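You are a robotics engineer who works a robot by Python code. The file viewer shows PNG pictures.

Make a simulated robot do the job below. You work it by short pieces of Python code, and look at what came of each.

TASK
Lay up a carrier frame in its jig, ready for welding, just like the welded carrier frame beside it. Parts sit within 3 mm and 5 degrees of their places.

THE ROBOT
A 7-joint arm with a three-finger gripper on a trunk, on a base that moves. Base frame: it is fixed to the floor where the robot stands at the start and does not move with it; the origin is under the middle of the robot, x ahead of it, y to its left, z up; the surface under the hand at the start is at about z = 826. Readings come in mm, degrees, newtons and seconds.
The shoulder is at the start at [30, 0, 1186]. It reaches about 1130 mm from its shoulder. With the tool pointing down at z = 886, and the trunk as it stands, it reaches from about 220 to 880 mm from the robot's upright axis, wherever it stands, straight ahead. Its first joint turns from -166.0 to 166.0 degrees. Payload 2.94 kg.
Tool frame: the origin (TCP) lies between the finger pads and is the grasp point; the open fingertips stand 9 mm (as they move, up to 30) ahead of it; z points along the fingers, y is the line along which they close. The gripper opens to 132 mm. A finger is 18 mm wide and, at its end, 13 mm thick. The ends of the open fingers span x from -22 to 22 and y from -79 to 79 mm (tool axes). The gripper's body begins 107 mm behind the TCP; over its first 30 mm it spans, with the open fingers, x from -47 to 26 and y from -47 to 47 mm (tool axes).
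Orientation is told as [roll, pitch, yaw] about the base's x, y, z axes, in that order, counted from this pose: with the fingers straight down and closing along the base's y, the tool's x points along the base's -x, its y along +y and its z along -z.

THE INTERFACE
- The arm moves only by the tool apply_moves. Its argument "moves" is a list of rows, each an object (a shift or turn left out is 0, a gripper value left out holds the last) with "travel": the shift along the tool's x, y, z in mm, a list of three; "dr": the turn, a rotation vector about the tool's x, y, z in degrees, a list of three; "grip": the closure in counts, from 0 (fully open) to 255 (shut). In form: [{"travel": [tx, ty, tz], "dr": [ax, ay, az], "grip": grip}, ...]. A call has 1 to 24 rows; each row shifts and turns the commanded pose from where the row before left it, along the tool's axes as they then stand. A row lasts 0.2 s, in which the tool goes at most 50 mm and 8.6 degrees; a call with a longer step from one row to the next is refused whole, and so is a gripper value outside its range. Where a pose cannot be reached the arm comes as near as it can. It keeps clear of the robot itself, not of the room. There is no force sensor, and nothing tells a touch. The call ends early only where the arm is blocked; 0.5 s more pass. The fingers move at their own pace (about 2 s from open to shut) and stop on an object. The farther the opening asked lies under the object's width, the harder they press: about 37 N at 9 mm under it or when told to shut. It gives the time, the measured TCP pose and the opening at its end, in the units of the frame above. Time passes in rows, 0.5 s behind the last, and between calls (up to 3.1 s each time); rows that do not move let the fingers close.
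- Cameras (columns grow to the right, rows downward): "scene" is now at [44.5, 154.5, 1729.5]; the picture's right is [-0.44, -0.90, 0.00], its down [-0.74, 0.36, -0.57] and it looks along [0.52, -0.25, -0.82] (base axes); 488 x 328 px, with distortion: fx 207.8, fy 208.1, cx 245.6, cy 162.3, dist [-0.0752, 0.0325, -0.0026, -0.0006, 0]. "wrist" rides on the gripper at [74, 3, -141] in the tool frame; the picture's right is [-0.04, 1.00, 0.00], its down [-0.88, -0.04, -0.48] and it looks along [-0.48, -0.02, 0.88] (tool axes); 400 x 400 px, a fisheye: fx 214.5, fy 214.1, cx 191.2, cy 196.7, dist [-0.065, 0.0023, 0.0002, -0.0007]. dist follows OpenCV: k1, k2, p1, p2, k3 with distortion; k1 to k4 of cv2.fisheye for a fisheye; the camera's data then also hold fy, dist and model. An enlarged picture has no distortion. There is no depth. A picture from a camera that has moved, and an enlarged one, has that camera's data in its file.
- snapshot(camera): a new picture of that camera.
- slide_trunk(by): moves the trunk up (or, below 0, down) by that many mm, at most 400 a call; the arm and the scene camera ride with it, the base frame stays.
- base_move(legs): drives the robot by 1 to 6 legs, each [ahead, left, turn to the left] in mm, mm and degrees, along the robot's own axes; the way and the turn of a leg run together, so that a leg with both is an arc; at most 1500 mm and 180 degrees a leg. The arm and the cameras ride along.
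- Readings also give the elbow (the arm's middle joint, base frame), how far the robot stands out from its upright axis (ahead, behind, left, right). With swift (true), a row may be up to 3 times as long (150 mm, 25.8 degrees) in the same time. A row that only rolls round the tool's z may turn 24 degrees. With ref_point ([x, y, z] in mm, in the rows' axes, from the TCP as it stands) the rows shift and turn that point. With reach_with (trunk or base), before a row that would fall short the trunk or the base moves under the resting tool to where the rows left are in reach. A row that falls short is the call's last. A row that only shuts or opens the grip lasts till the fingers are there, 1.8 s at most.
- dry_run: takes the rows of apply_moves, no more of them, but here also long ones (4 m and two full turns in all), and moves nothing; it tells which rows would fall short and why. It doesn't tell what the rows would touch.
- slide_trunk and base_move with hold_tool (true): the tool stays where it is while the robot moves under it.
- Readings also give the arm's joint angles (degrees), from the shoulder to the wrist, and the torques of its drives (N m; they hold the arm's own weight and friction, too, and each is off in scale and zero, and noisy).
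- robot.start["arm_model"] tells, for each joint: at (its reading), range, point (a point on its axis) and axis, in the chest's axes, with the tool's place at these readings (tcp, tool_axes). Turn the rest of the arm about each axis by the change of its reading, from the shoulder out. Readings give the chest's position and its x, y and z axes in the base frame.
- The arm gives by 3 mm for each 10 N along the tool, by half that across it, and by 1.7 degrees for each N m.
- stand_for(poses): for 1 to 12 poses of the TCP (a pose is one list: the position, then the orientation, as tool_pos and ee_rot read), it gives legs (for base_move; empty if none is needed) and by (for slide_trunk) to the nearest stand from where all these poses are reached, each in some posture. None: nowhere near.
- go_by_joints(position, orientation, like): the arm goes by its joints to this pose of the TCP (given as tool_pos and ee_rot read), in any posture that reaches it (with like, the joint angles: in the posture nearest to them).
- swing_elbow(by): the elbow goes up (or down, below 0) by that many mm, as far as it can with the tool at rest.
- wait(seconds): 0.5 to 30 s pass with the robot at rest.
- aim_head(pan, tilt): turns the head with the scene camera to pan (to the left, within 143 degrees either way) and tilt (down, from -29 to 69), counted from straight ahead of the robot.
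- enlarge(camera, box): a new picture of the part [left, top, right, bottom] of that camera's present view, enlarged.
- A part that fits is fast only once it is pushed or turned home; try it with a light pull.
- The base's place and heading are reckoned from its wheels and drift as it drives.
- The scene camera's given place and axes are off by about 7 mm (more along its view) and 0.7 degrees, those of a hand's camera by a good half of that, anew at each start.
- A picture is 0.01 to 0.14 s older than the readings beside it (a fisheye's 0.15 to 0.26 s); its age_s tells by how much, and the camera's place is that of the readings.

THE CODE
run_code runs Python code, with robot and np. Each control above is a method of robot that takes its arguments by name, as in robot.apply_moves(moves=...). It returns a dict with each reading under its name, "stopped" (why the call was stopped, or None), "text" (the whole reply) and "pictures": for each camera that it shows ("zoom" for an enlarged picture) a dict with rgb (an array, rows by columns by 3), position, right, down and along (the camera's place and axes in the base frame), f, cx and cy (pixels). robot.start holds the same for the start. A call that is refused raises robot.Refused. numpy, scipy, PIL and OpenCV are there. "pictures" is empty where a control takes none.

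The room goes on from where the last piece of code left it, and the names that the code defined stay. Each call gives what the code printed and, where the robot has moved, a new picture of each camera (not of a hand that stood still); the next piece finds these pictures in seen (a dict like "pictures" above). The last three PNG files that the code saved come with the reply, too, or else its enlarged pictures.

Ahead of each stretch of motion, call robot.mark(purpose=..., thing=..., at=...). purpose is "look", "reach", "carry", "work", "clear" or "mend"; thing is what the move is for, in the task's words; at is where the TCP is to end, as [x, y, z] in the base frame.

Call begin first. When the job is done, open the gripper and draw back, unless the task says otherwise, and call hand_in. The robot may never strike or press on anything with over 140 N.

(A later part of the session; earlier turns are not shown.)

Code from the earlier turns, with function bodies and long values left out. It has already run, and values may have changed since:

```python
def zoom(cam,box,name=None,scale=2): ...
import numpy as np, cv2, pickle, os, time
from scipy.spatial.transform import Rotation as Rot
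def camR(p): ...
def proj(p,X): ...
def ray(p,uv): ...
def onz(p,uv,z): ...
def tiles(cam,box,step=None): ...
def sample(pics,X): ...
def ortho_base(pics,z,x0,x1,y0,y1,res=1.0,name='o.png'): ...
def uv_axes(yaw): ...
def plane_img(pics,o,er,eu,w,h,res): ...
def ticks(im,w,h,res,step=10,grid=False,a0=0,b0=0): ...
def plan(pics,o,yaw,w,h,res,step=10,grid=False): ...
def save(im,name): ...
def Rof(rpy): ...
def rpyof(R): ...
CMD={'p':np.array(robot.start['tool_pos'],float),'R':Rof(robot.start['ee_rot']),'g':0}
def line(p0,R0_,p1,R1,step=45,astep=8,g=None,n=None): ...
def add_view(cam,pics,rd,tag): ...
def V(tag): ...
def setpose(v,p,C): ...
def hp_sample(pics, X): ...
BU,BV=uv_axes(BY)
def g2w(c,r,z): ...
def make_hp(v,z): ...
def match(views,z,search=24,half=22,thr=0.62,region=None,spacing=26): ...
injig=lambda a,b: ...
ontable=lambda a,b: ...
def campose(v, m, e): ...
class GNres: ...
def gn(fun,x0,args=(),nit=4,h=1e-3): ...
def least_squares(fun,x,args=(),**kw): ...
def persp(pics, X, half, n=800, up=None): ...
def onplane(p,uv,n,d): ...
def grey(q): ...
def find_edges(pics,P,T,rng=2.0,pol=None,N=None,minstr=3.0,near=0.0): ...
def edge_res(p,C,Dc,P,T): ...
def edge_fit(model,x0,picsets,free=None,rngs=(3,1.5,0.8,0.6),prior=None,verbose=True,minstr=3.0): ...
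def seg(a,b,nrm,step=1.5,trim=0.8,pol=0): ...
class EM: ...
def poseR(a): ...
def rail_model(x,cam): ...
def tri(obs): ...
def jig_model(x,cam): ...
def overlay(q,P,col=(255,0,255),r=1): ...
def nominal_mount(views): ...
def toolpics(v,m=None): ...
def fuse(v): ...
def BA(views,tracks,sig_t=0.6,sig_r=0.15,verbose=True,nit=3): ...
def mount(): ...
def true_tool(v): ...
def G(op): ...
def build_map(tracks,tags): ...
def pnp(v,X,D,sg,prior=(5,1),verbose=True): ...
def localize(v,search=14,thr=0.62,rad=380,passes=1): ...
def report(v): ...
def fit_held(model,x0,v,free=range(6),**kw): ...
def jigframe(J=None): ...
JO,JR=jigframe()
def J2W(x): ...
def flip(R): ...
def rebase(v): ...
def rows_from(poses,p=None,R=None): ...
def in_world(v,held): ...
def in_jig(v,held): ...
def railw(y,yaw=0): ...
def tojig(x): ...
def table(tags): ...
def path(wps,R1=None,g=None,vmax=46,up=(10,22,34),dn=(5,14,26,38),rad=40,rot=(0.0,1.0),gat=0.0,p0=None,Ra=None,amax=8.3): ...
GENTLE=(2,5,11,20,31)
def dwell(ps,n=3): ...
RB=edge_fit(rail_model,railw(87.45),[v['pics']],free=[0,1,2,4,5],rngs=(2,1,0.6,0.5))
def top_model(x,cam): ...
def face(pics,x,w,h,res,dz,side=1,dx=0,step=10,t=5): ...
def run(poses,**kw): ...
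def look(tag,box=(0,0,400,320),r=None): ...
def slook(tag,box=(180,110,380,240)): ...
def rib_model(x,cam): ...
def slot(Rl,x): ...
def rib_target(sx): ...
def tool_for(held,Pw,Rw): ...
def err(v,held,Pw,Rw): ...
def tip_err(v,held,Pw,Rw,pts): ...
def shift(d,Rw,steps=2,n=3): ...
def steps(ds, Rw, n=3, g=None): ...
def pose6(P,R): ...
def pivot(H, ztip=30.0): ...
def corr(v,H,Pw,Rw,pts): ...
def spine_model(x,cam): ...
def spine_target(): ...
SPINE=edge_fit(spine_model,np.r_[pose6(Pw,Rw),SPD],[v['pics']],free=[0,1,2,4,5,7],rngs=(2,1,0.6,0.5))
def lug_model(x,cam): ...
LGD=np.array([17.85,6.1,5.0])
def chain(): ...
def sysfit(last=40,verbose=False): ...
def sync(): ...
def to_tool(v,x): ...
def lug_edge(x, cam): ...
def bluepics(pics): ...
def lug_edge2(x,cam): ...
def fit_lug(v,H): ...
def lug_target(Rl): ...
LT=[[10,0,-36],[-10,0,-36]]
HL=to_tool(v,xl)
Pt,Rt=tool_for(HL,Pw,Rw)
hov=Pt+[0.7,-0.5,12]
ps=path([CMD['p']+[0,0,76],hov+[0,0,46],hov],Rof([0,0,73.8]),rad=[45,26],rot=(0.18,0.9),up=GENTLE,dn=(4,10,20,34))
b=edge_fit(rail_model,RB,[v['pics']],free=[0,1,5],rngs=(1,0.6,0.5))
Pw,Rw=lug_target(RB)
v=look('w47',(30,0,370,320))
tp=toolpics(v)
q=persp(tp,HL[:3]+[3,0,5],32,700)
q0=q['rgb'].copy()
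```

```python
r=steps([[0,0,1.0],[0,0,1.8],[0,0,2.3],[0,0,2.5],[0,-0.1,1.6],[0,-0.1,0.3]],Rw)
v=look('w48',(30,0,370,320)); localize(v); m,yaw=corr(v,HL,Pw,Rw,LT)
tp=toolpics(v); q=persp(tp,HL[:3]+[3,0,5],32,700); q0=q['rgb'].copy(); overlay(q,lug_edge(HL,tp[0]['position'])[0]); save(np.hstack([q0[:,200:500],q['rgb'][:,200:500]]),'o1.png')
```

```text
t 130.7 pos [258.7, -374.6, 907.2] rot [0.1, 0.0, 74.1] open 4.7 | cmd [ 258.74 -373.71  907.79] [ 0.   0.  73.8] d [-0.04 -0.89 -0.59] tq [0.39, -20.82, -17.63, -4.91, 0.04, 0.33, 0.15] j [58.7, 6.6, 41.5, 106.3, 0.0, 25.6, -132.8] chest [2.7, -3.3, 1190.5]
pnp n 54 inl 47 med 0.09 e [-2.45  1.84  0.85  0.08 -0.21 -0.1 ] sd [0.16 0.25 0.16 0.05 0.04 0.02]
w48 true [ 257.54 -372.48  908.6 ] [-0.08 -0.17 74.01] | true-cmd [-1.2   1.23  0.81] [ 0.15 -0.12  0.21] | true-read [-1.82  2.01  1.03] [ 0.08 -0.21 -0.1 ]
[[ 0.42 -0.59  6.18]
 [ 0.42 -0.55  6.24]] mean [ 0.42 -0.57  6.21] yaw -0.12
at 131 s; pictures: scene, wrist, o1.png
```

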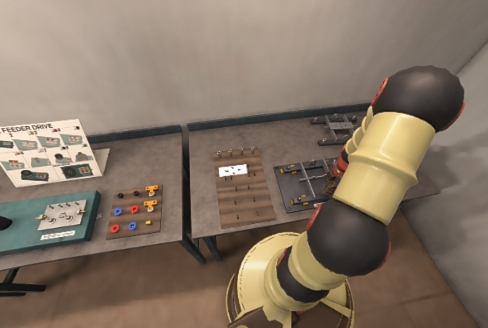

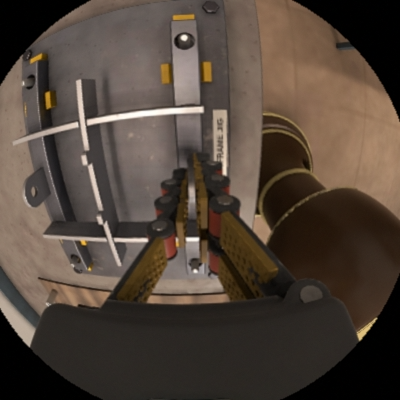

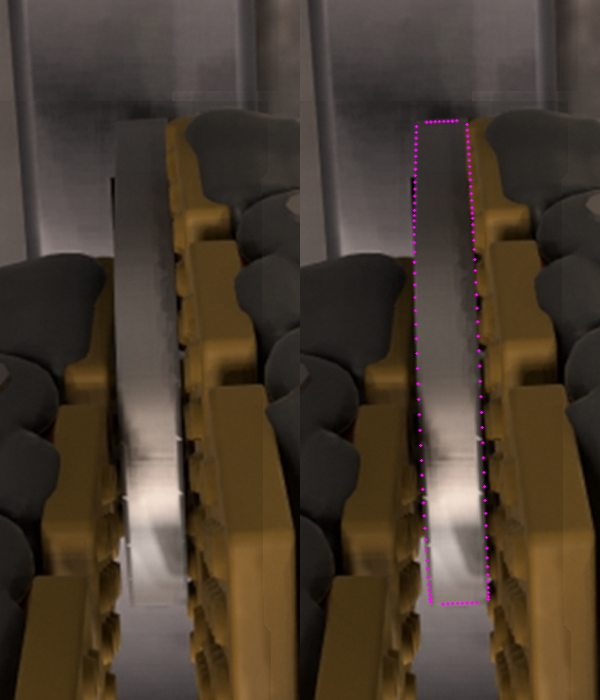

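```python
r=steps([[-0.2,0.3,-1.6],[-0.3,0.45,-3.9],[-0.3,0.45,-6.0]],Rw,n=2)
robot.mark(purpose='clear',thing='second lug',at=[float(a) for a in CMD['p']+[0,0,60]])
r=steps([[0,0,0]],Rw,n=2,g=G(24))
v=look('w49'); localize(v)
LUGB=np.r_[pose6(Pw,Rw),LGD]
q=persp(v['pics'],Pw,35,700); q0=q['rgb'].copy(); overlay(q,lug_edge(LUGB,v['p'])[0]); save(np.hstack([q0[:,150:550],q['rgb'][:,150:550]]),'o1.png')
PQ=[persp(V(t)['pics'],[585,-45,840],85,600,up=BU) for t in ['w43','w11','w33','w25']]
save(np.vstack([np.hstack([q['rgb'] for q in PQ[:2]]),np.hstack([q['rgb'] for q in PQ[2:]])]),'o2.png')
```

```text
t 131.8 pos [259.2, -374.8, 901.3] rot [0.2, 0.0, 74.1] open 4.7 | cmd [ 259.25 -373.55  901.79] [ 0.   0.  73.8] d [-0.05 -1.25 -0.49] tq [-0.61, -21.47, -17.22, -4.98, 0.01, 0.01, 0.27] j [58.6, 7.3, 41.8, 105.9, -0.2, 25.0, -132.4] chest [2.4, -3.2, 1190.5]
t 133.0 pos [259.2, -373.5, 901.5] rot [0.3, -0.1, 74.0] open 23.9 | cmd [ 259.25 -373.55  901.79] [ 0.   0.  73.8] d [-0.05  0.05 -0.29] tq [-0.18, -21.42, -17.64, -5.22, 0.07, 0.12, 0.2] j [58.5, 7.4, 41.8, 105.8, -0.2, 25.0, -132.3] chest [2.4, -3.2, 1190.5]
pnp n 71 inl 68 med 0.09 e [-2.64  2.48  0.37  0.11 -0.2  -0.07] sd [0.09 0.16 0.15 0.03 0.03 0.01]
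w49 true [ 258.46 -371.71  901.47] [ 0.11 -0.24 74.01] | true-cmd [-0.79  1.83 -0.32] [0.26 0.04 0.21] | true-read [-2.07  2.73  0.58] [ 0.11 -0.2  -0.07]
at 133 s; pictures: scene, wrist, o1.png, o2.png
```

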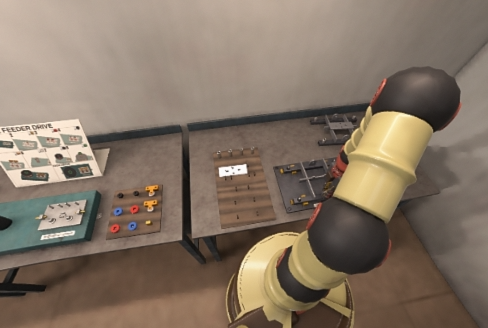

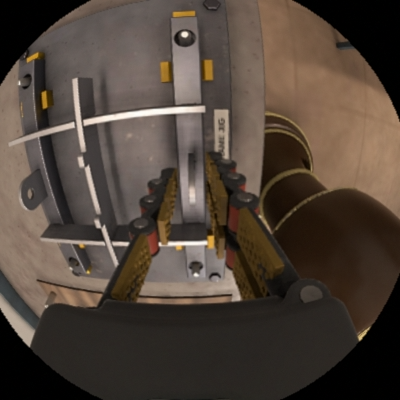

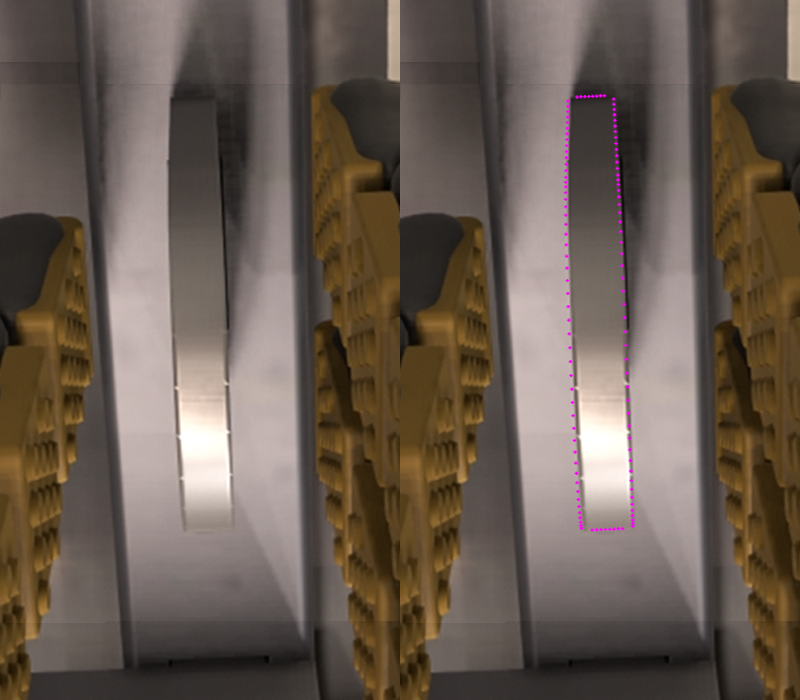

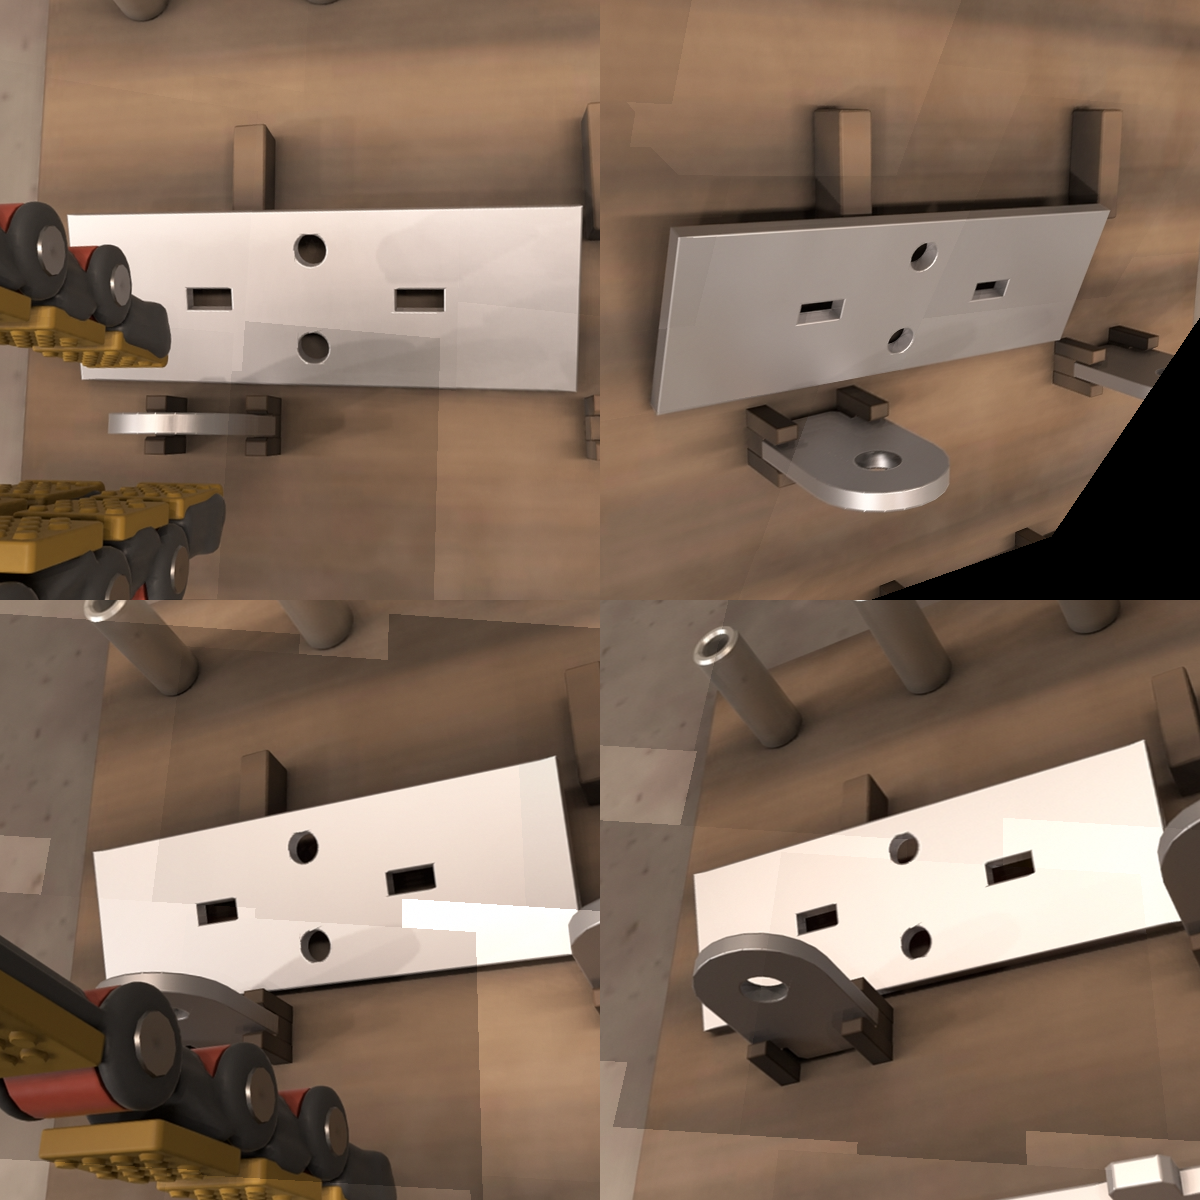

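```python
def T3(*pts):
    ob=[(PQ[i],(p[0]-600*(i%2),p[1]-600*(i//2))) for i,p in enumerate(pts) if p is not None]; return tri(ob)
cs={'BL':T3((68,216),(678,237),(94,852),(694,874)),'BR':T3((582,206),(1109,210),(556,756),(1144,740)),'FL':T3((81,379),(658,414),None,(703,1030)),'FR':T3((576,391),(1062,342),None,None)}
for k,c in cs.items(): print(k,c)
BLc,BRc,FLc,FRc=[cs[k][0] for k in('BL','BR','FL','FR')]
ex=(BRc+FRc-BLc-FLc); Lp=np.linalg.norm(ex)/2; ex/=np.linalg.norm(ex); ey=(BLc+BRc-FLc-FRc); Wp=np.linalg.norm(ey)/2; ey-=ex*(ey@ex); ey/=np.linalg.norm(ey)
print(Lp,Wp)
def plate_model(x,cam):
    L,W,ss,sl,sw,hs,hd=x[6:13]; m=EM(); m.rect(0,0,0,L,W,24,10,pol=0)
    for s in(-1,1):
        m.rect(s*ss/2,0,0,sl,sw,7,4,pol=1); m.circ((0,s*hs/2,0),hd/2,n=18,pol=1)
    return m.out(x[:3],poseR(x[3:6]))
x0=np.r_[pose6((BLc+BRc+FLc+FRc)/4,np.array([ex,ey,np.cross(ex,ey)]).T),Lp,Wp,60,13,6,28,9]
PL=edge_fit(plate_model,x0,[V(t)['pics'] for t in ['w43','w44','w11','w33','w25']],rngs=(2,1.2,0.8,0.5))
Rp=poseR(PL[3:6]); print(Rp)
def toP(X): return Rp.T@(X-PL[:3])
for nm,pts in {'battenL top far-left':((235,127),(840,111),(242,755),None),'battenL top far-right':((264,125),(869,110),(266,750),(865,774)),'battenR top far-left':((589,104),(1088,110),(566,668),(1152,672)),'post R-rear top':((245,397),(864,404),None,None),'post R-rear top2':((267,397),(888,401),None,None),'batten foot':((275,137),None,(286,768),(886,797))}.items():
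    X,e=T3(*pts); print(nm,X,e,'in plate frame',toP(X))
q=[overlay(persp(V(t)['pics'],PL[:3],85,600,up=BU),plate_model(PL,None)[0])['rgb'] for t in ['w44','w12']]; save(np.hstack(q),'o1.png')
```

```text
BL (array([627.94,  12.81, 849.56]), [0.36, 0.41, 0.11, 0.28])
BR (array([ 584.16, -124.06,  849.6 ]), [0.03, 0.09, 0.05, 0.01])
FL (array([583.46,  27.21, 832.69]), [0.1, 0.12, 0.06])
FR (array([ 539.44, -109.35,  834.22]), [0.21, 0.43])
143.58921483458892 49.6061660837908
fit [ 583.92  -48.35  841.17   19.81   -0.09 -107.76  143.71   49.6    60.02   13.45    6.49   28.04    9.16] sd [0.01 0.01 0.02 0.08 0.03 0.02 0.05 0.02 0.04 0.04 0.03 0.04 0.03] ['138/148:0.07', '138/148:0.09', '148/148:0.14', '143/148:0.08', '133/148:0.05']
[[-0.31  0.9  -0.32]
 [-0.95 -0.29  0.1 ]
 [ 0.    0.34  0.94]]
battenL top far-left [640.78 -40.63 841.45] [0.37, 0.45, 0.41] in plate frame [-24.69  48.83 -17.26]
battenL top far-right [638.21 -48.75 841.65] [0.5, 0.33, 0.07, 0.5] in plate frame [-16.17  48.93 -17.09]
battenR top far-left [ 614.29 -136.97  839.56] [1.13, 3.84, 0.49, 1.77] in plate frame [ 75.14  52.06 -20.58]
post R-rear top [562.63 -23.42 843.27] [0.12, 0.24] in plate frame [-17.24 -25.51  11.45]
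post R-rear top2 [560.7  -29.9  845.22] [0.16, 0.33] in plate frame [-10.48 -24.72  13.23]
batten foot [638.53 -49.57 829.03] [0.24, 0.03, 0.21] in plate frame [-15.51  45.17 -29.15]
at 133 s; pictures: o1.png
```

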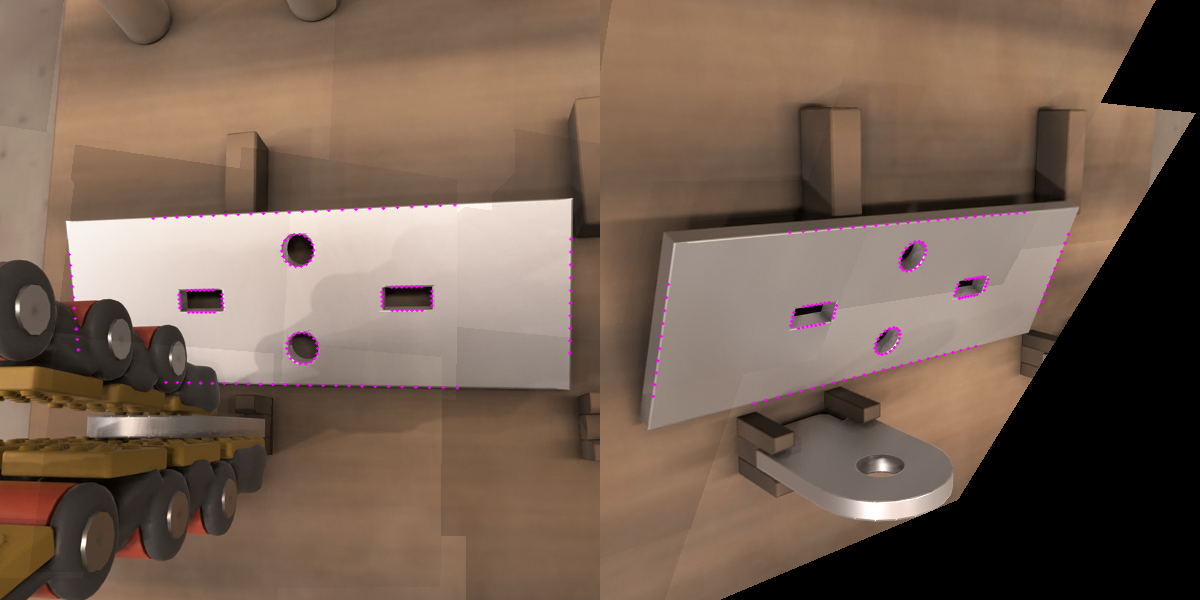

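```python
sync()
hu=np.array([Rp[0,1],Rp[1,1],0]); hu/=np.linalg.norm(hu)
GP=PL[:3]+Rp[:,0]*16.5+hu*0.7; GP[2]=857.8; Rg=Rof([0,0,PL[5]+180-0.2]); print(GP)
robot.mark(purpose='reach',thing='top plate',at=[float(a) for a in GP])
ps=path([CMD['p']+[0,0,62],GP+[0,0,85],GP+[0,0,32]],Rg,g=G(60),gat=0.13,rad=[22,40],rot=(0.12,0.9),dn=(4,10,20,34)); print(len(ps))
r=run(dwell(ps))
v=look('w50'); localize(v)
x=edge_fit(plate_model,PL,[v['pics']],free=range(6),rngs=(2,1.2,0.8,0.5))
save(persp(toolpics(v),[0,0,40],60,900)['rgb'],'o1.png')
```

```text
[579.56 -64.27 857.8 ]
16
t 137.5 pos [580.0, -64.6, 889.0] rot [0.2, -0.2, 72.2] open 59.9 | cmd [579.56 -64.27 889.8 ] [-0.    0.   72.04] d [ 0.44 -0.33 -0.8 ] tq [-0.13, -27.48, -19.9, -7.4, 0.11, 0.1, 0.14] j [6.9, 20.9, 36.7, 89.7, 0.5, 32.5, -79.5] chest [6.0, 0.5, 1189.9]
pnp n 127 inl 111 med 0.16 e [-1.48  3.08  1.54  0.05 -0.26 -0.07] sd [0.07 0.08 0.05 0.02 0.01 0.01]
w50 true [580.13 -61.96 890.38] [-0.12 -0.33 72.17] | true-cmd [0.57 2.31 0.58] [ 0.28 -0.22  0.13] | true-read [-0.77  3.18  1.71] [ 0.05 -0.26 -0.07]
fit [ 583.86  -48.31  841.17   20.58   -0.1  -107.74  143.71   49.6    60.02   13.45    6.49   28.04    9.16] sd [0.02 0.04 0.12 0.13 0.08 0.03] ['148/148:0.04']
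at 138 s; pictures: scene, wrist, o1.png
```

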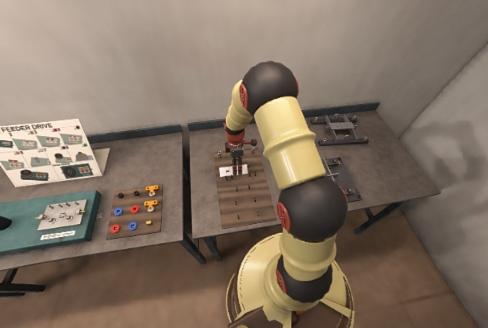

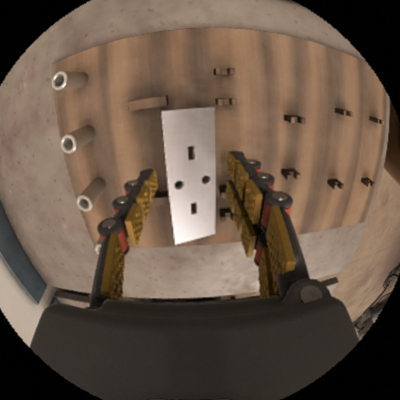

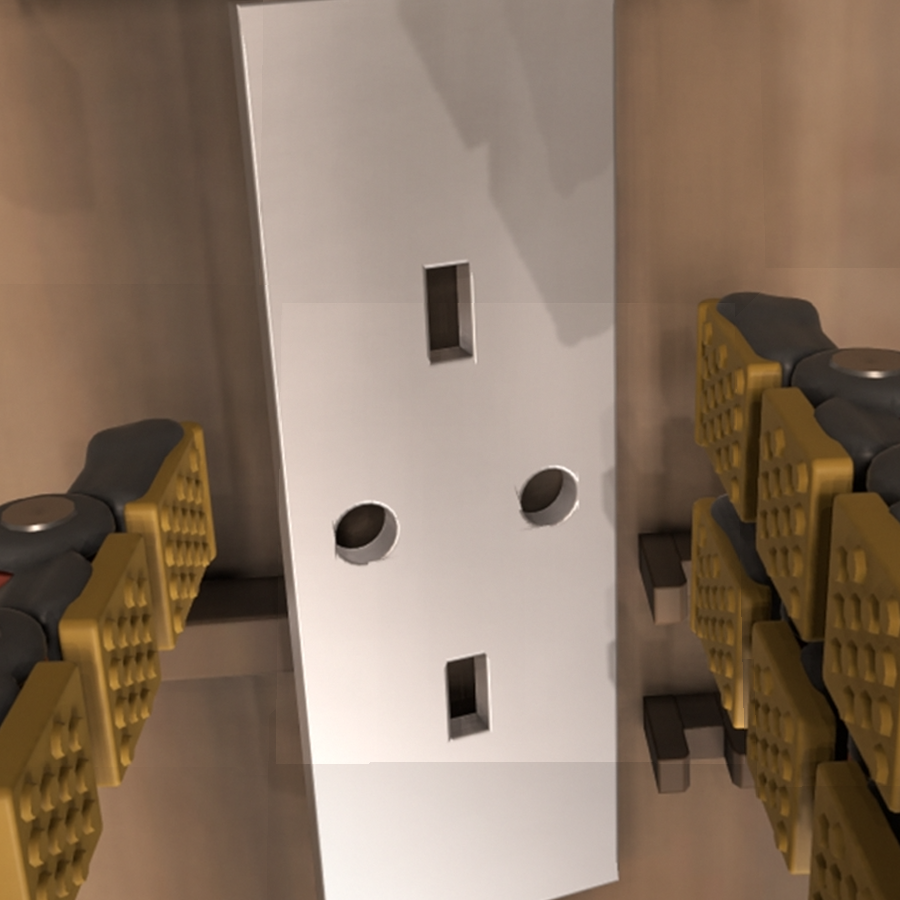

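```python
tgt=GP+np.array([-0.3,-1.2,0.3])
r=run(dwell(path([tgt],Rg,up=(10,),dn=(2.5,6,10),vmax=13),2))
v=look('w51'); localize(v)
x=edge_fit(plate_model,PL,[v['pics']],free=range(6),rngs=(2,1.2,0.8,0.5)); print(to_tool(v,x)[:6])
tp=toolpics(v)
save(np.hstack([persp(tp,[0,-30,25],26,600)['rgb'],persp(tp,[0,28,25],26,600)['rgb']]),'o1.png')
```

```text
t 139.1 pos [578.5, -66.2, 859.2] rot [0.2, -0.2, 72.2] open 59.9 | cmd [579.26 -65.47 858.1 ] [-0.    0.   72.04] d [-0.76 -0.73  1.1 ] tq [0.19, -28.37, -20.11, -6.34, 0.1, 0.07, 0.09] j [7.1, 23.6, 38.0, 88.6, 0.5, 29.7, -79.7] chest [6.1, 0.4, 1189.9]
pnp n 90 inl 82 med 0.15 e [-1.06  0.14  0.07  0.05 -0.31 -0.06] sd [0.1  0.09 0.07 0.02 0.01 0.01]
w51 true [578.94 -65.58 858.59] [-0.12 -0.34 72.19] | true-cmd [-0.31 -0.1   0.49] [ 0.29 -0.22  0.15] | true-read [-0.24  0.24  0.26] [ 0.05 -0.31 -0.06]
fit [ 583.65  -48.41  841.29   20.66   -0.13 -107.75  143.71   49.6    60.02   13.45    6.49   28.04    9.16] sd [0.03 0.05 0.12 0.13 0.07 0.03] ['148/148:0.06']
[ -17.68    0.8    17.4  -159.47    0.48   -0.07]
at 139 s; pictures: scene, wrist, o1.png
```

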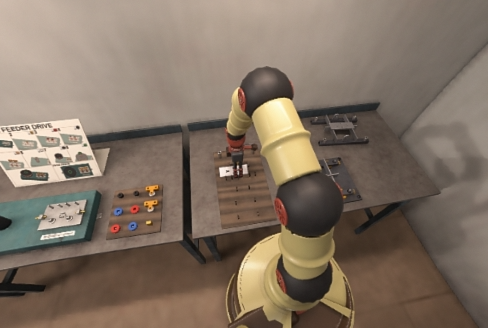

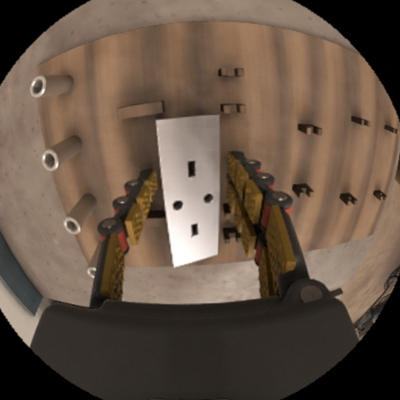

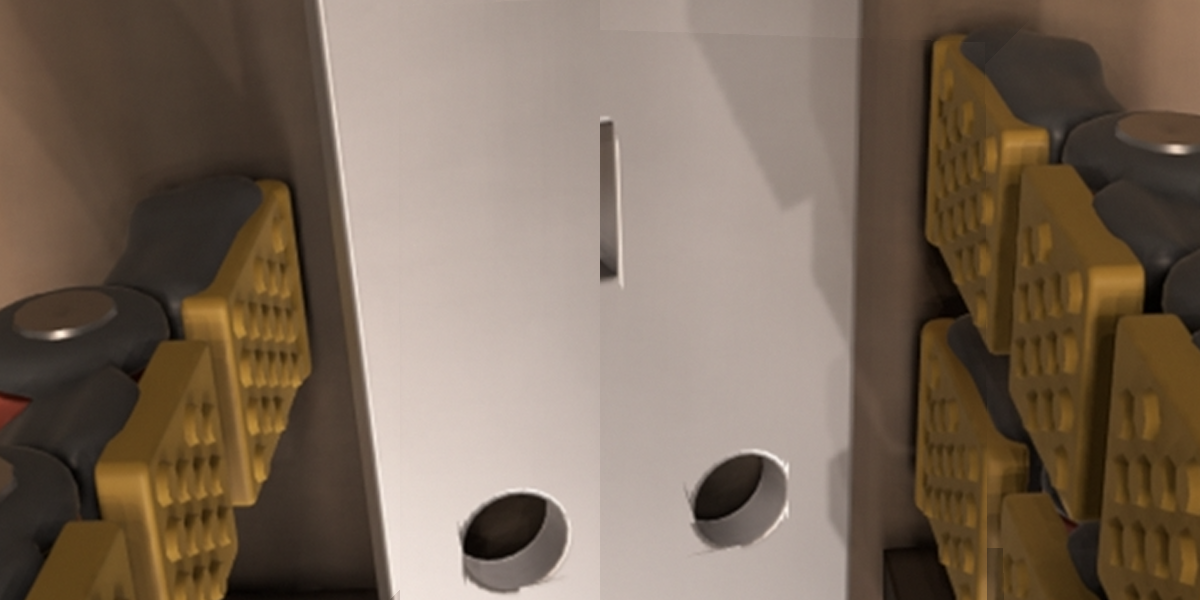

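```python
p=CMD['p']+np.array([0,0,-1.2])
r=run([(p,Rg,None)]+[(p,Rg,255)]*3)
v=look('w52',(60,30,340,320)); localize(v)
PD=PL[6:].copy()
HP=to_tool(v,x); HP=fit_held(plate_model,HP,v,rngs=(3,2,1.2,0.8,0.5))
def edges(H): R=poseR(H[3:6]); return [H[:3]+R@np.array(q) for q in([17,-24.8,0],[17,24.8,-4])]
print(edges(HP))
tp=toolpics(v)
save(np.hstack([persp(tp,[0,-26,20],26,600)['rgb'],persp(tp,[0,25,25],26,600)['rgb']]),'o1.png')
if abs(r['opening']-48)<3 and abs(abs(HP[3])-159.5)<3:
    robot.mark(purpose='carry',thing='top plate',at=[float(a) for a in J2W([-17,5,75])])
    r=run(dwell([(p+[0,0,z],Rg,255) for z in(1,3,5,6)]))
    v=look('w53',(60,30,340,320)); localize(v)
    HP=fit_held(plate_model,HP,v,rngs=(3,2,1.2,0.8,0.5)); print(edges(HP))
    tp=toolpics(v)
    save(np.hstack([persp(tp,[0,-26,20],26,600)['rgb'],persp(tp,[0,25,25],26,600)['rgb']]),'o2.png')
```

```text
t 140.6 pos [578.7, -66.0, 857.4] rot [0.3, 0.0, 72.2] open 48.2 | cmd [579.26 -65.47 856.9 ] [ 0.    0.   72.04] d [-0.56 -0.53  0.5 ] tq [-0.28, -28.1, -19.34, -5.7, 0.27, -0.14, 0.09] j [7.1, 23.8, 38.0, 88.4, 0.3, 29.8, -79.5] chest [6.1, 0.4, 1189.9]
pnp n 28 inl 23 med 0.21 e [-2.42  0.33 -0.53  0.24 -0.63 -0.09] sd [0.21 0.32 0.28 0.07 0.03 0.02]
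w52 true [578.65 -66.09 856.84] [-0.25 -0.45 72.18] | true-cmd [-0.61 -0.61 -0.06] [ 0.35 -0.37  0.14] | true-read [-0.76  0.89  0.03] [ 0.24 -0.63 -0.09]
fit [ -17.69    0.75   15.82 -159.39    0.47    0.05  143.71   49.6    60.02   13.45    6.49   28.04    9.16] sd [0.05 0.02 0.11 0.13 0.07 0.03] ['148/148:0.07']
[array([-0.64, 23.98, 24.41]), array([ -0.71, -23.86,  10.69])]
t 142.1 pos [578.2, -66.7, 862.5] rot [0.1, -0.1, 72.2] open 48.2 | cmd [579.26 -65.47 862.9 ] [ 0.    0.   72.04] d [-1.06 -1.23 -0.4 ] tq [0.03, -29.26, -20.88, -6.93, 0.12, 0.23, 0.16] j [7.1, 23.1, 37.8, 88.8, 0.1, 30.1, -79.3] chest [6.3, 0.4, 1189.9]
pnp n 43 inl 35 med 0.21 e [-0.2  -0.08  0.42  0.13 -0.18 -0.04] sd [0.15 0.21 0.18 0.05 0.02 0.02]
w53 true [578.87 -66.23 862.57] [-0.08 -0.22 72.21] | true-cmd [-0.39 -0.75 -0.33] [ 0.18 -0.15  0.17] | true-read [0.27 0.22 0.64] [ 0.13 -0.18 -0.04]
fit [ -17.63    0.75   15.65 -159.17    0.46    0.09  143.71   49.6    60.02   13.45    6.49   28.04    9.16] sd [0.05 0.02 0.11 0.13 0.07 0.03] ['148/148:0.07']
[array([-0.59, 23.96, 24.33]), array([ -0.63, -23.82,  10.43])]
at 142 s; pictures: scene, wrist, o1.png, o2.png
```

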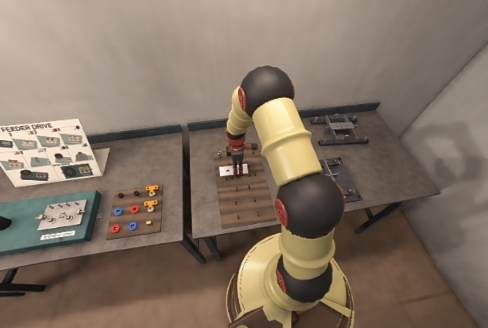

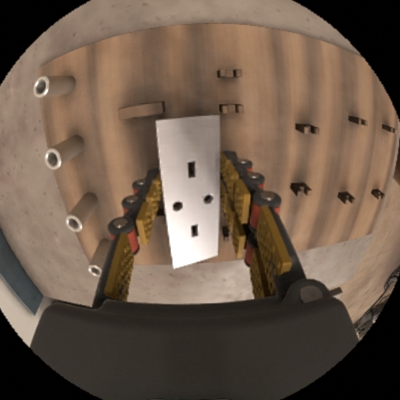

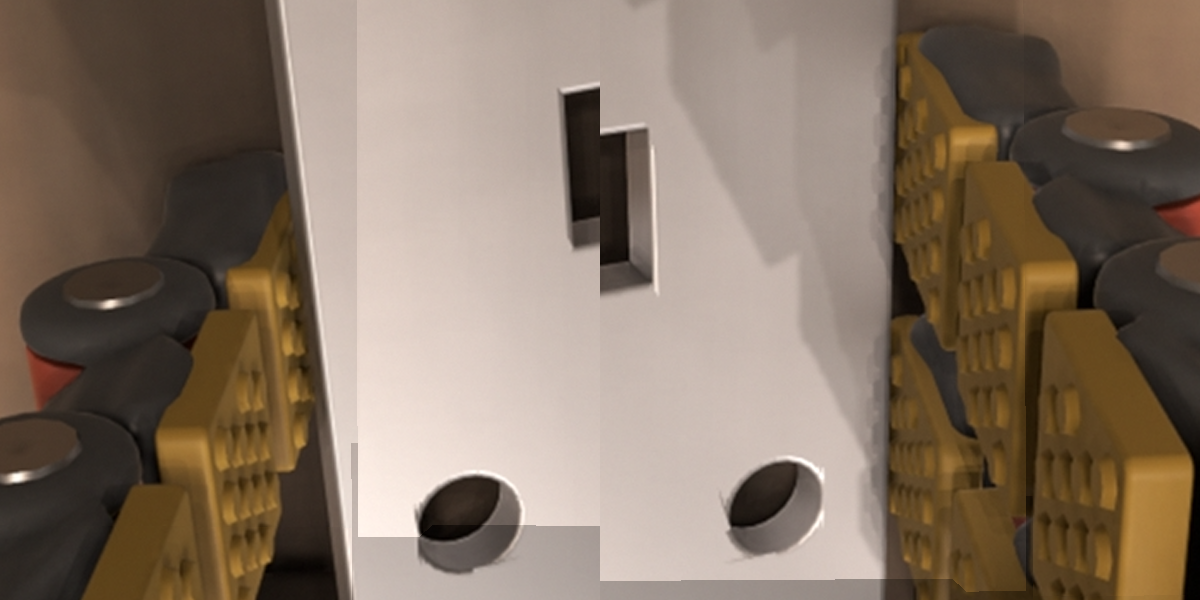

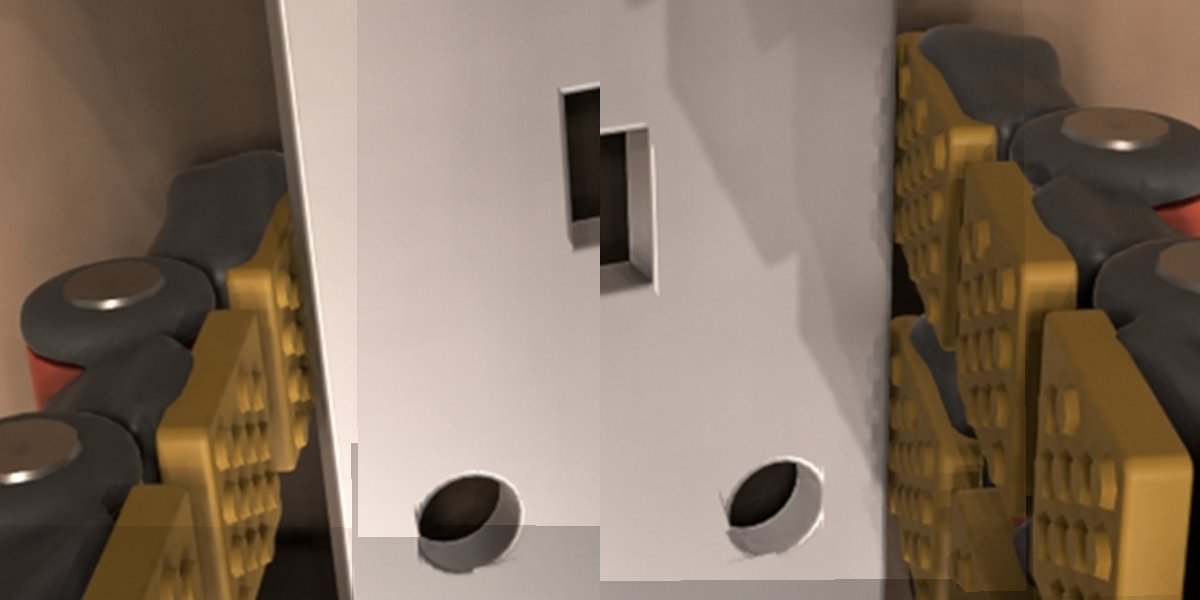

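```python
Pw=SPINE[:3].copy(); Pw[2]=JO[2]+54.9+4; Rw=poseR([0,0,SPINE[5]])
H=HP.copy(); H[3]-=0.4
Pt,Rt=tool_for(H,Pw,Rw); print(Pt,rpyof(Rt))
Rt=Rot.from_rotvec([0,0,-0.2],degrees=True).as_matrix()@Rt
robot.mark(purpose='carry',thing='top plate',at=[float(a) for a in Pt])
hov=Pt+[0.5,-0.3,13]
ps=path([CMD['p']+[0,0,90],hov+[0,0,40],hov],Rt,rad=[50,24],rot=(0.15,0.85),up=(5,11,20,31),dn=(4,10,20,34),vmax=42); print(len(ps))
print(robot.dry_run(moves=rows_from(ps))['text'])
r=run(dwell(ps))
v=look('w54'); localize(v)
HP=fit_held(plate_model,HP,v,rngs=(3,2,1.2,0.8,0.5)); print(edges(HP))
PS=[[30,0,-4],[-30,0,-4]]
m,yaw=corr(v,HP,Pw,Rw,PS); print(err(v,HP,Pw,Rw))
q=persp(v['pics'],Pw+[0,0,8],90,1000); overlay(q,spine_model(SPINE,None)[0]); save(q['rgb'],'o1.png')
```

```text
[ 343.21 -414.21  907.17] [20.43 -0.46 74.06]
18
every row is in reach
t 147.0 pos [344.4, -415.5, 921.9] rot [20.6, -0.5, 74.0] open 48.2 | cmd [ 343.71 -414.51  920.17] [20.43 -0.46 73.86] d [ 0.69 -0.99  1.73] tq [-0.52, -31.37, -20.67, -7.23, -0.35, 1.11, 0.15] j [47.8, 26.3, 31.2, 84.9, -12.4, 55.8, -113.2] chest [4.9, -3.7, 1191.1]
pnp n 156 inl 150 med 0.1 e [-3.12  0.57 -0.29  0.17 -0.22 -0.12] sd [0.11 0.1  0.06 0.02 0.02 0.01]
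w54 true [ 343.01 -414.62  920.89] [20.32 -0.73 73.91] | true-cmd [-0.71 -0.1   0.72] [ 0.23 -0.17  0.05] | true-read [-2.44  1.01 -0.14] [ 0.17 -0.22 -0.12]
fit [ -17.97    0.74   16.52 -159.31    0.15   -0.02  143.71   49.6    60.02   13.45    6.49   28.04    9.16] sd [0.05 0.02 0.1  0.12 0.07 0.03] ['143/148:0.06']
[array([-0.94, 23.93, 25.24]), array([ -1.  , -23.88,  11.46])]
[[-0.04 -0.37 12.66]
 [-0.03 -0.2  13.28]] mean [-0.03 -0.28 12.97] yaw -0.15
(array([ 0.01, -0.31, 12.97]), array([ 0.37,  0.59, -0.16]))
at 147 s; pictures: scene, wrist, o1.png
```

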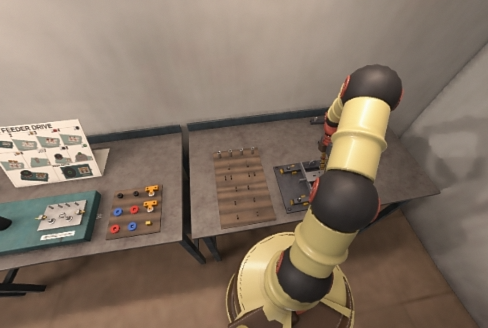

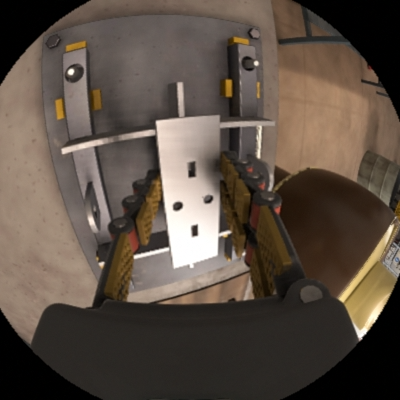

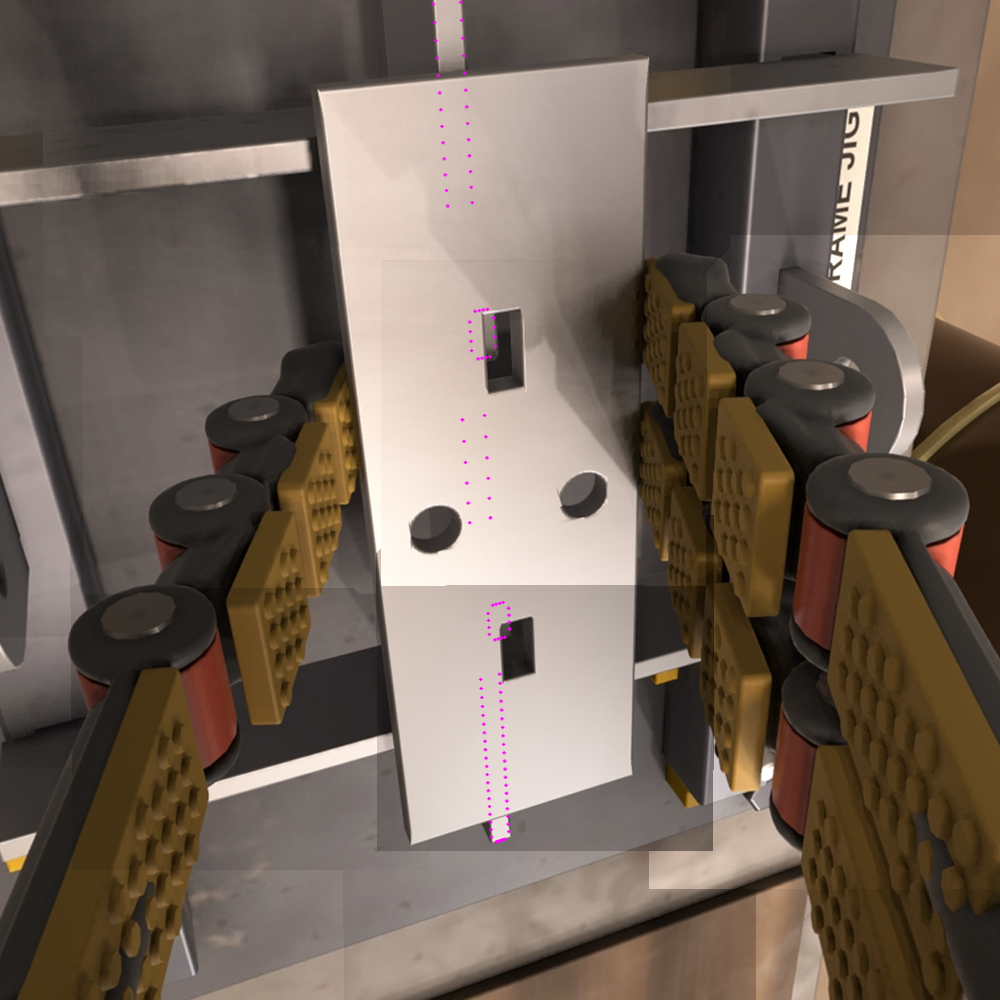

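```python
rows=[]
for t in ['w53','w54']:
    tp=toolpics(V(t)); ims=[]
    for loc in ([30,0,0],[-30,0,0],[72,-25,0],[72,25,0]):
        X=HP[:3]+poseR(HP[3:6])@np.array(loc,float); q=persp(tp,X,9,300); overlay(q,plate_model(HP,None)[0]); ims.append(q['rgb'])
    rows.append(np.hstack(ims))
save(np.vstack(rows),'o1.png')
```

```text
at 147 s; pictures: o1.png
```

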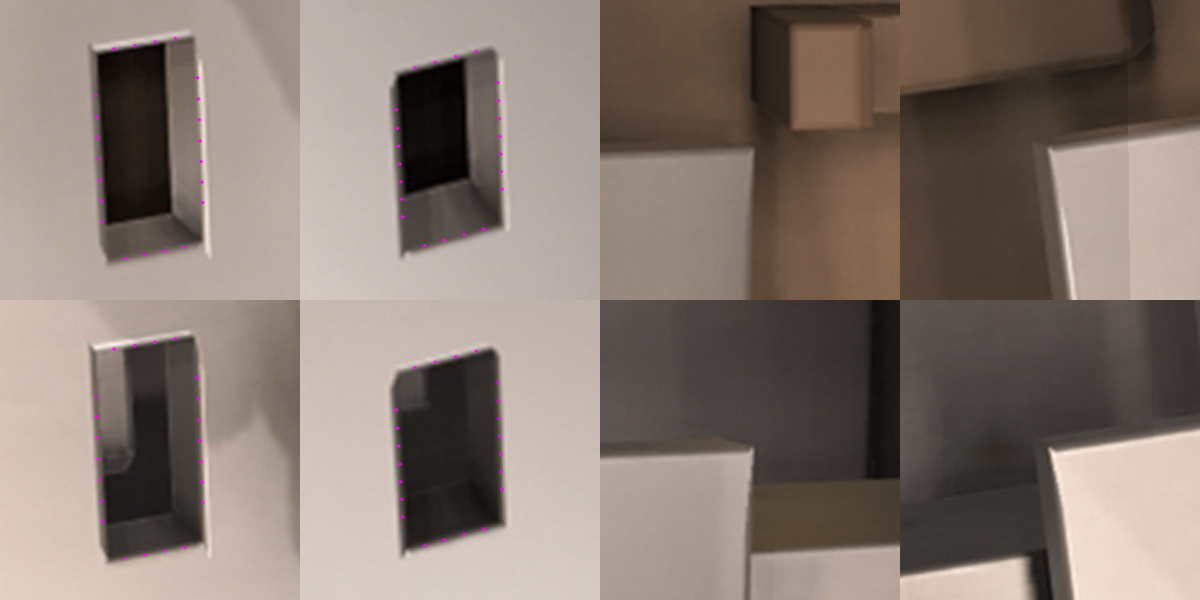

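```python
HP=np.r_[-17.68,0.75,15.8,-159.6,0.4,0.05,PD]
m,yaw=corr(v,HP,Pw,Rw,PS)
dz=9.4-m[2]
r=steps([[0.2,-m[1]*0.5,dz*0.55],[0.3,-m[1],dz]],Rw)
v=look('w55'); localize(v); m,yaw=corr(v,HP,Pw,Rw,PS)
def slotview(v,name):
    ims=[]
    for s in(1,-1):
        q=persp(v['pics'],Pw+Rw@[30*s,0,6],12,500); overlay(q,spine_model(SPINE,None)[0]); ims.append(q['rgb'])
    save(np.hstack(ims),name)
slotview(v,'o1.png')
```

```text
[[ 0.29 -0.13 13.47]
 [ 0.29  0.01 13.83]] mean [ 0.29 -0.06 13.65] yaw -0.13
t 148.1 pos [344.4, -414.9, 916.7] rot [20.6, -0.5, 74.0] open 48.2 | cmd [ 343.69 -414.82  915.92] [20.43 -0.46 73.86] d [ 0.71 -0.08  0.78] tq [-0.1, -31.0, -20.92, -7.54, -0.27, 1.13, 0.12] j [47.8, 26.6, 31.4, 84.8, -12.4, 55.5, -113.1] chest [4.9, -3.6, 1191.1]
pnp n 151 inl 143 med 0.12 e [-3.72  1.34  0.86  0.17 -0.25 -0.13] sd [0.11 0.1  0.07 0.02 0.02 0.01]
w55 true [ 342.08 -413.46  917.52] [20.33 -0.71 73.92] | true-cmd [-1.62  1.36  1.6 ] [ 0.22 -0.16  0.06] | true-read [-2.95  1.78  0.99] [ 0.17 -0.25 -0.13]
[[-0.56 -1.34 10.11]
 [-0.56 -1.21 10.44]] mean [-0.56 -1.28 10.27] yaw -0.13
at 148 s; pictures: scene, wrist, o1.png
```

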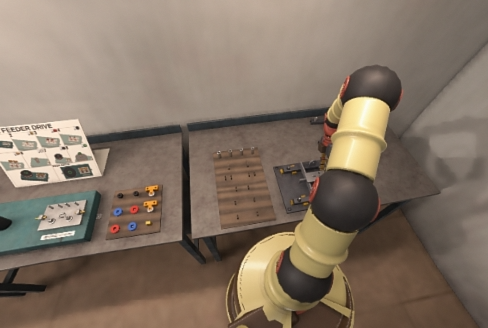

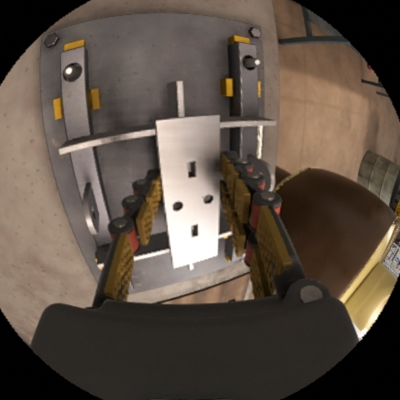

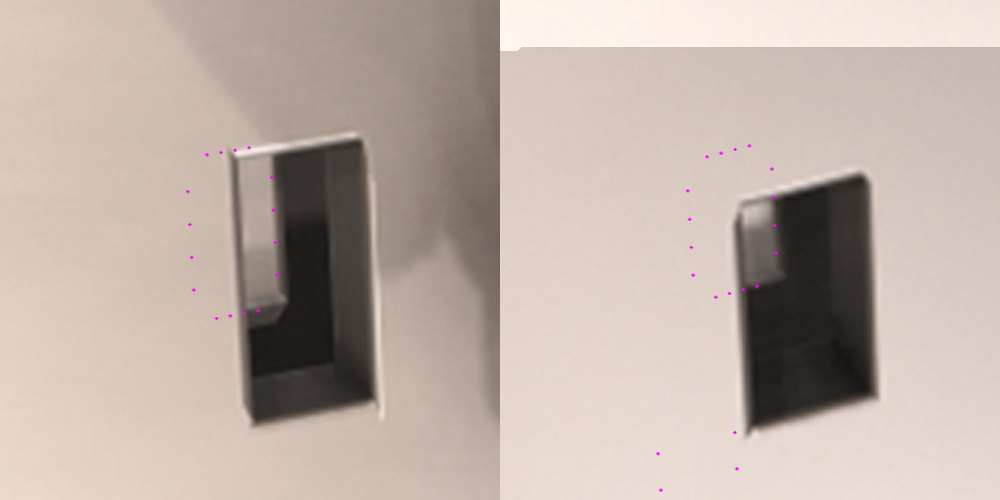

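```python
r=steps([[0.25,0.6,-0.4],[0.45,1.15,-0.8]],Rw)
v=look('w56'); localize(v); m,yaw=corr(v,HP,Pw,Rw,PS); slotview(v,'o1.png')
```

```text
t 149.2 pos [346.4, -416.3, 915.3] rot [20.6, -0.5, 74.0] open 48.2 | cmd [ 344.68 -415.57  915.12] [20.43 -0.46 73.86] d [ 1.72 -0.73  0.18] tq [-0.23, -31.17, -21.43, -7.65, -0.25, 1.18, 0.15] j [47.7, 26.8, 31.3, 84.6, -12.4, 55.5, -113.1] chest [4.9, -3.7, 1191.1]
pnp n 152 inl 147 med 0.11 e [-3.83  2.25  0.78  0.12 -0.24 -0.08] sd [0.11 0.1  0.06 0.02 0.02 0.01]
w56 true [ 343.37 -413.88  916.3 ] [20.33 -0.7  73.92] | true-cmd [-1.3   1.68  1.18] [ 0.21 -0.16  0.06] | true-read [-3.17  2.56  0.85] [ 0.12 -0.24 -0.08]
[[-0.51  0.02  8.89]
 [-0.51  0.15  9.22]] mean [-0.51  0.09  9.05] yaw -0.13
at 149 s; pictures: scene, wrist, o1.png
```

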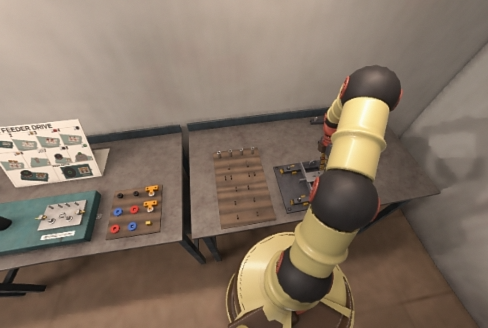

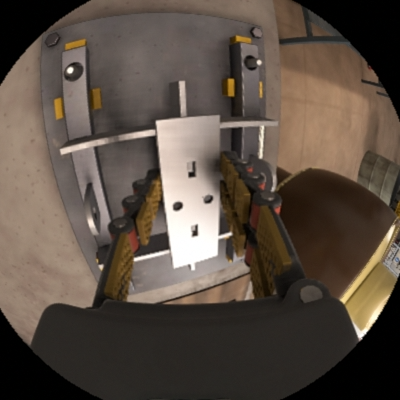

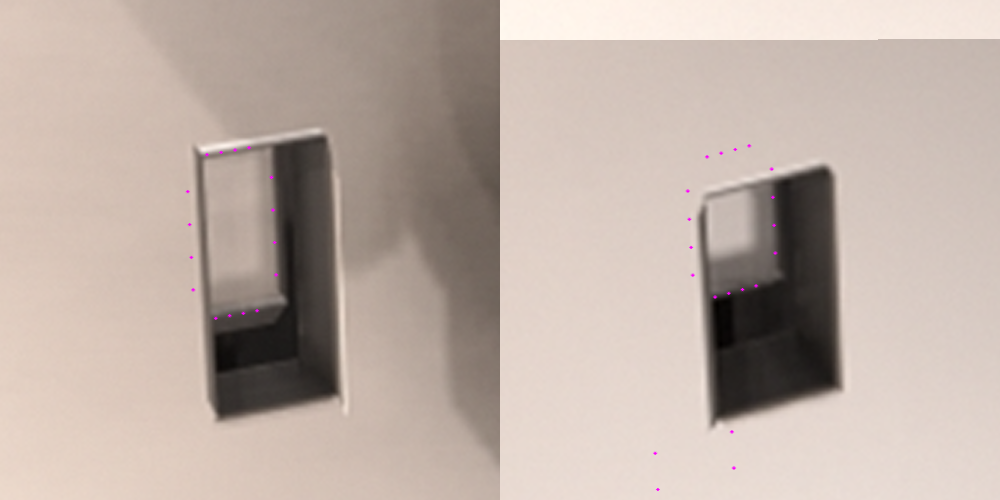

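```python
r=steps([[0.15,0,-1.0],[0.25,0,-2.2],[0.35,0,-3.6]],Rw)
v=look('w57'); localize(v); m,yaw=corr(v,HP,Pw,Rw,PS); slotview(v,'o1.png')
print(fit_held(plate_model,HP,v,rngs=(2,1.2,0.8,0.5))[:6])
```

```text
t 150.5 pos [345.0, -416.6, 910.8] rot [20.6, -0.5, 74.0] open 48.2 | cmd [ 344.58 -415.9   911.52] [20.43 -0.46 73.86] d [ 0.42 -0.7  -0.72] tq [0.3, -31.86, -21.01, -7.06, -0.39, 1.21, 0.22] j [47.8, 27.2, 31.5, 84.5, -12.5, 55.1, -113.1] chest [5.0, -3.7, 1191.1]
pnp n 140 inl 133 med 0.11 e [-3.54  2.55  0.42  0.15 -0.22 -0.07] sd [0.11 0.1  0.06 0.03 0.02 0.01]
w57 true [ 342.51 -414.21  911.75] [20.34 -0.74 73.92] | true-cmd [-2.07  1.69  0.22] [ 0.24 -0.16  0.06] | true-read [-2.95  2.92  0.54] [ 0.15 -0.22 -0.07]
[[ 0.03 -0.72  4.33]
 [ 0.03 -0.59  4.69]] mean [ 0.03 -0.66  4.51] yaw -0.12
fit [ -17.97    0.74   16.52 -159.3     0.15   -0.02  143.71   49.6    60.02   13.45    6.49   28.04    9.16] sd [0.05 0.02 0.1  0.12 0.07 0.03] ['143/148:0.05']
[ -17.97    0.74   16.52 -159.3     0.15   -0.02]
at 151 s; pictures: scene, wrist, o1.png
```

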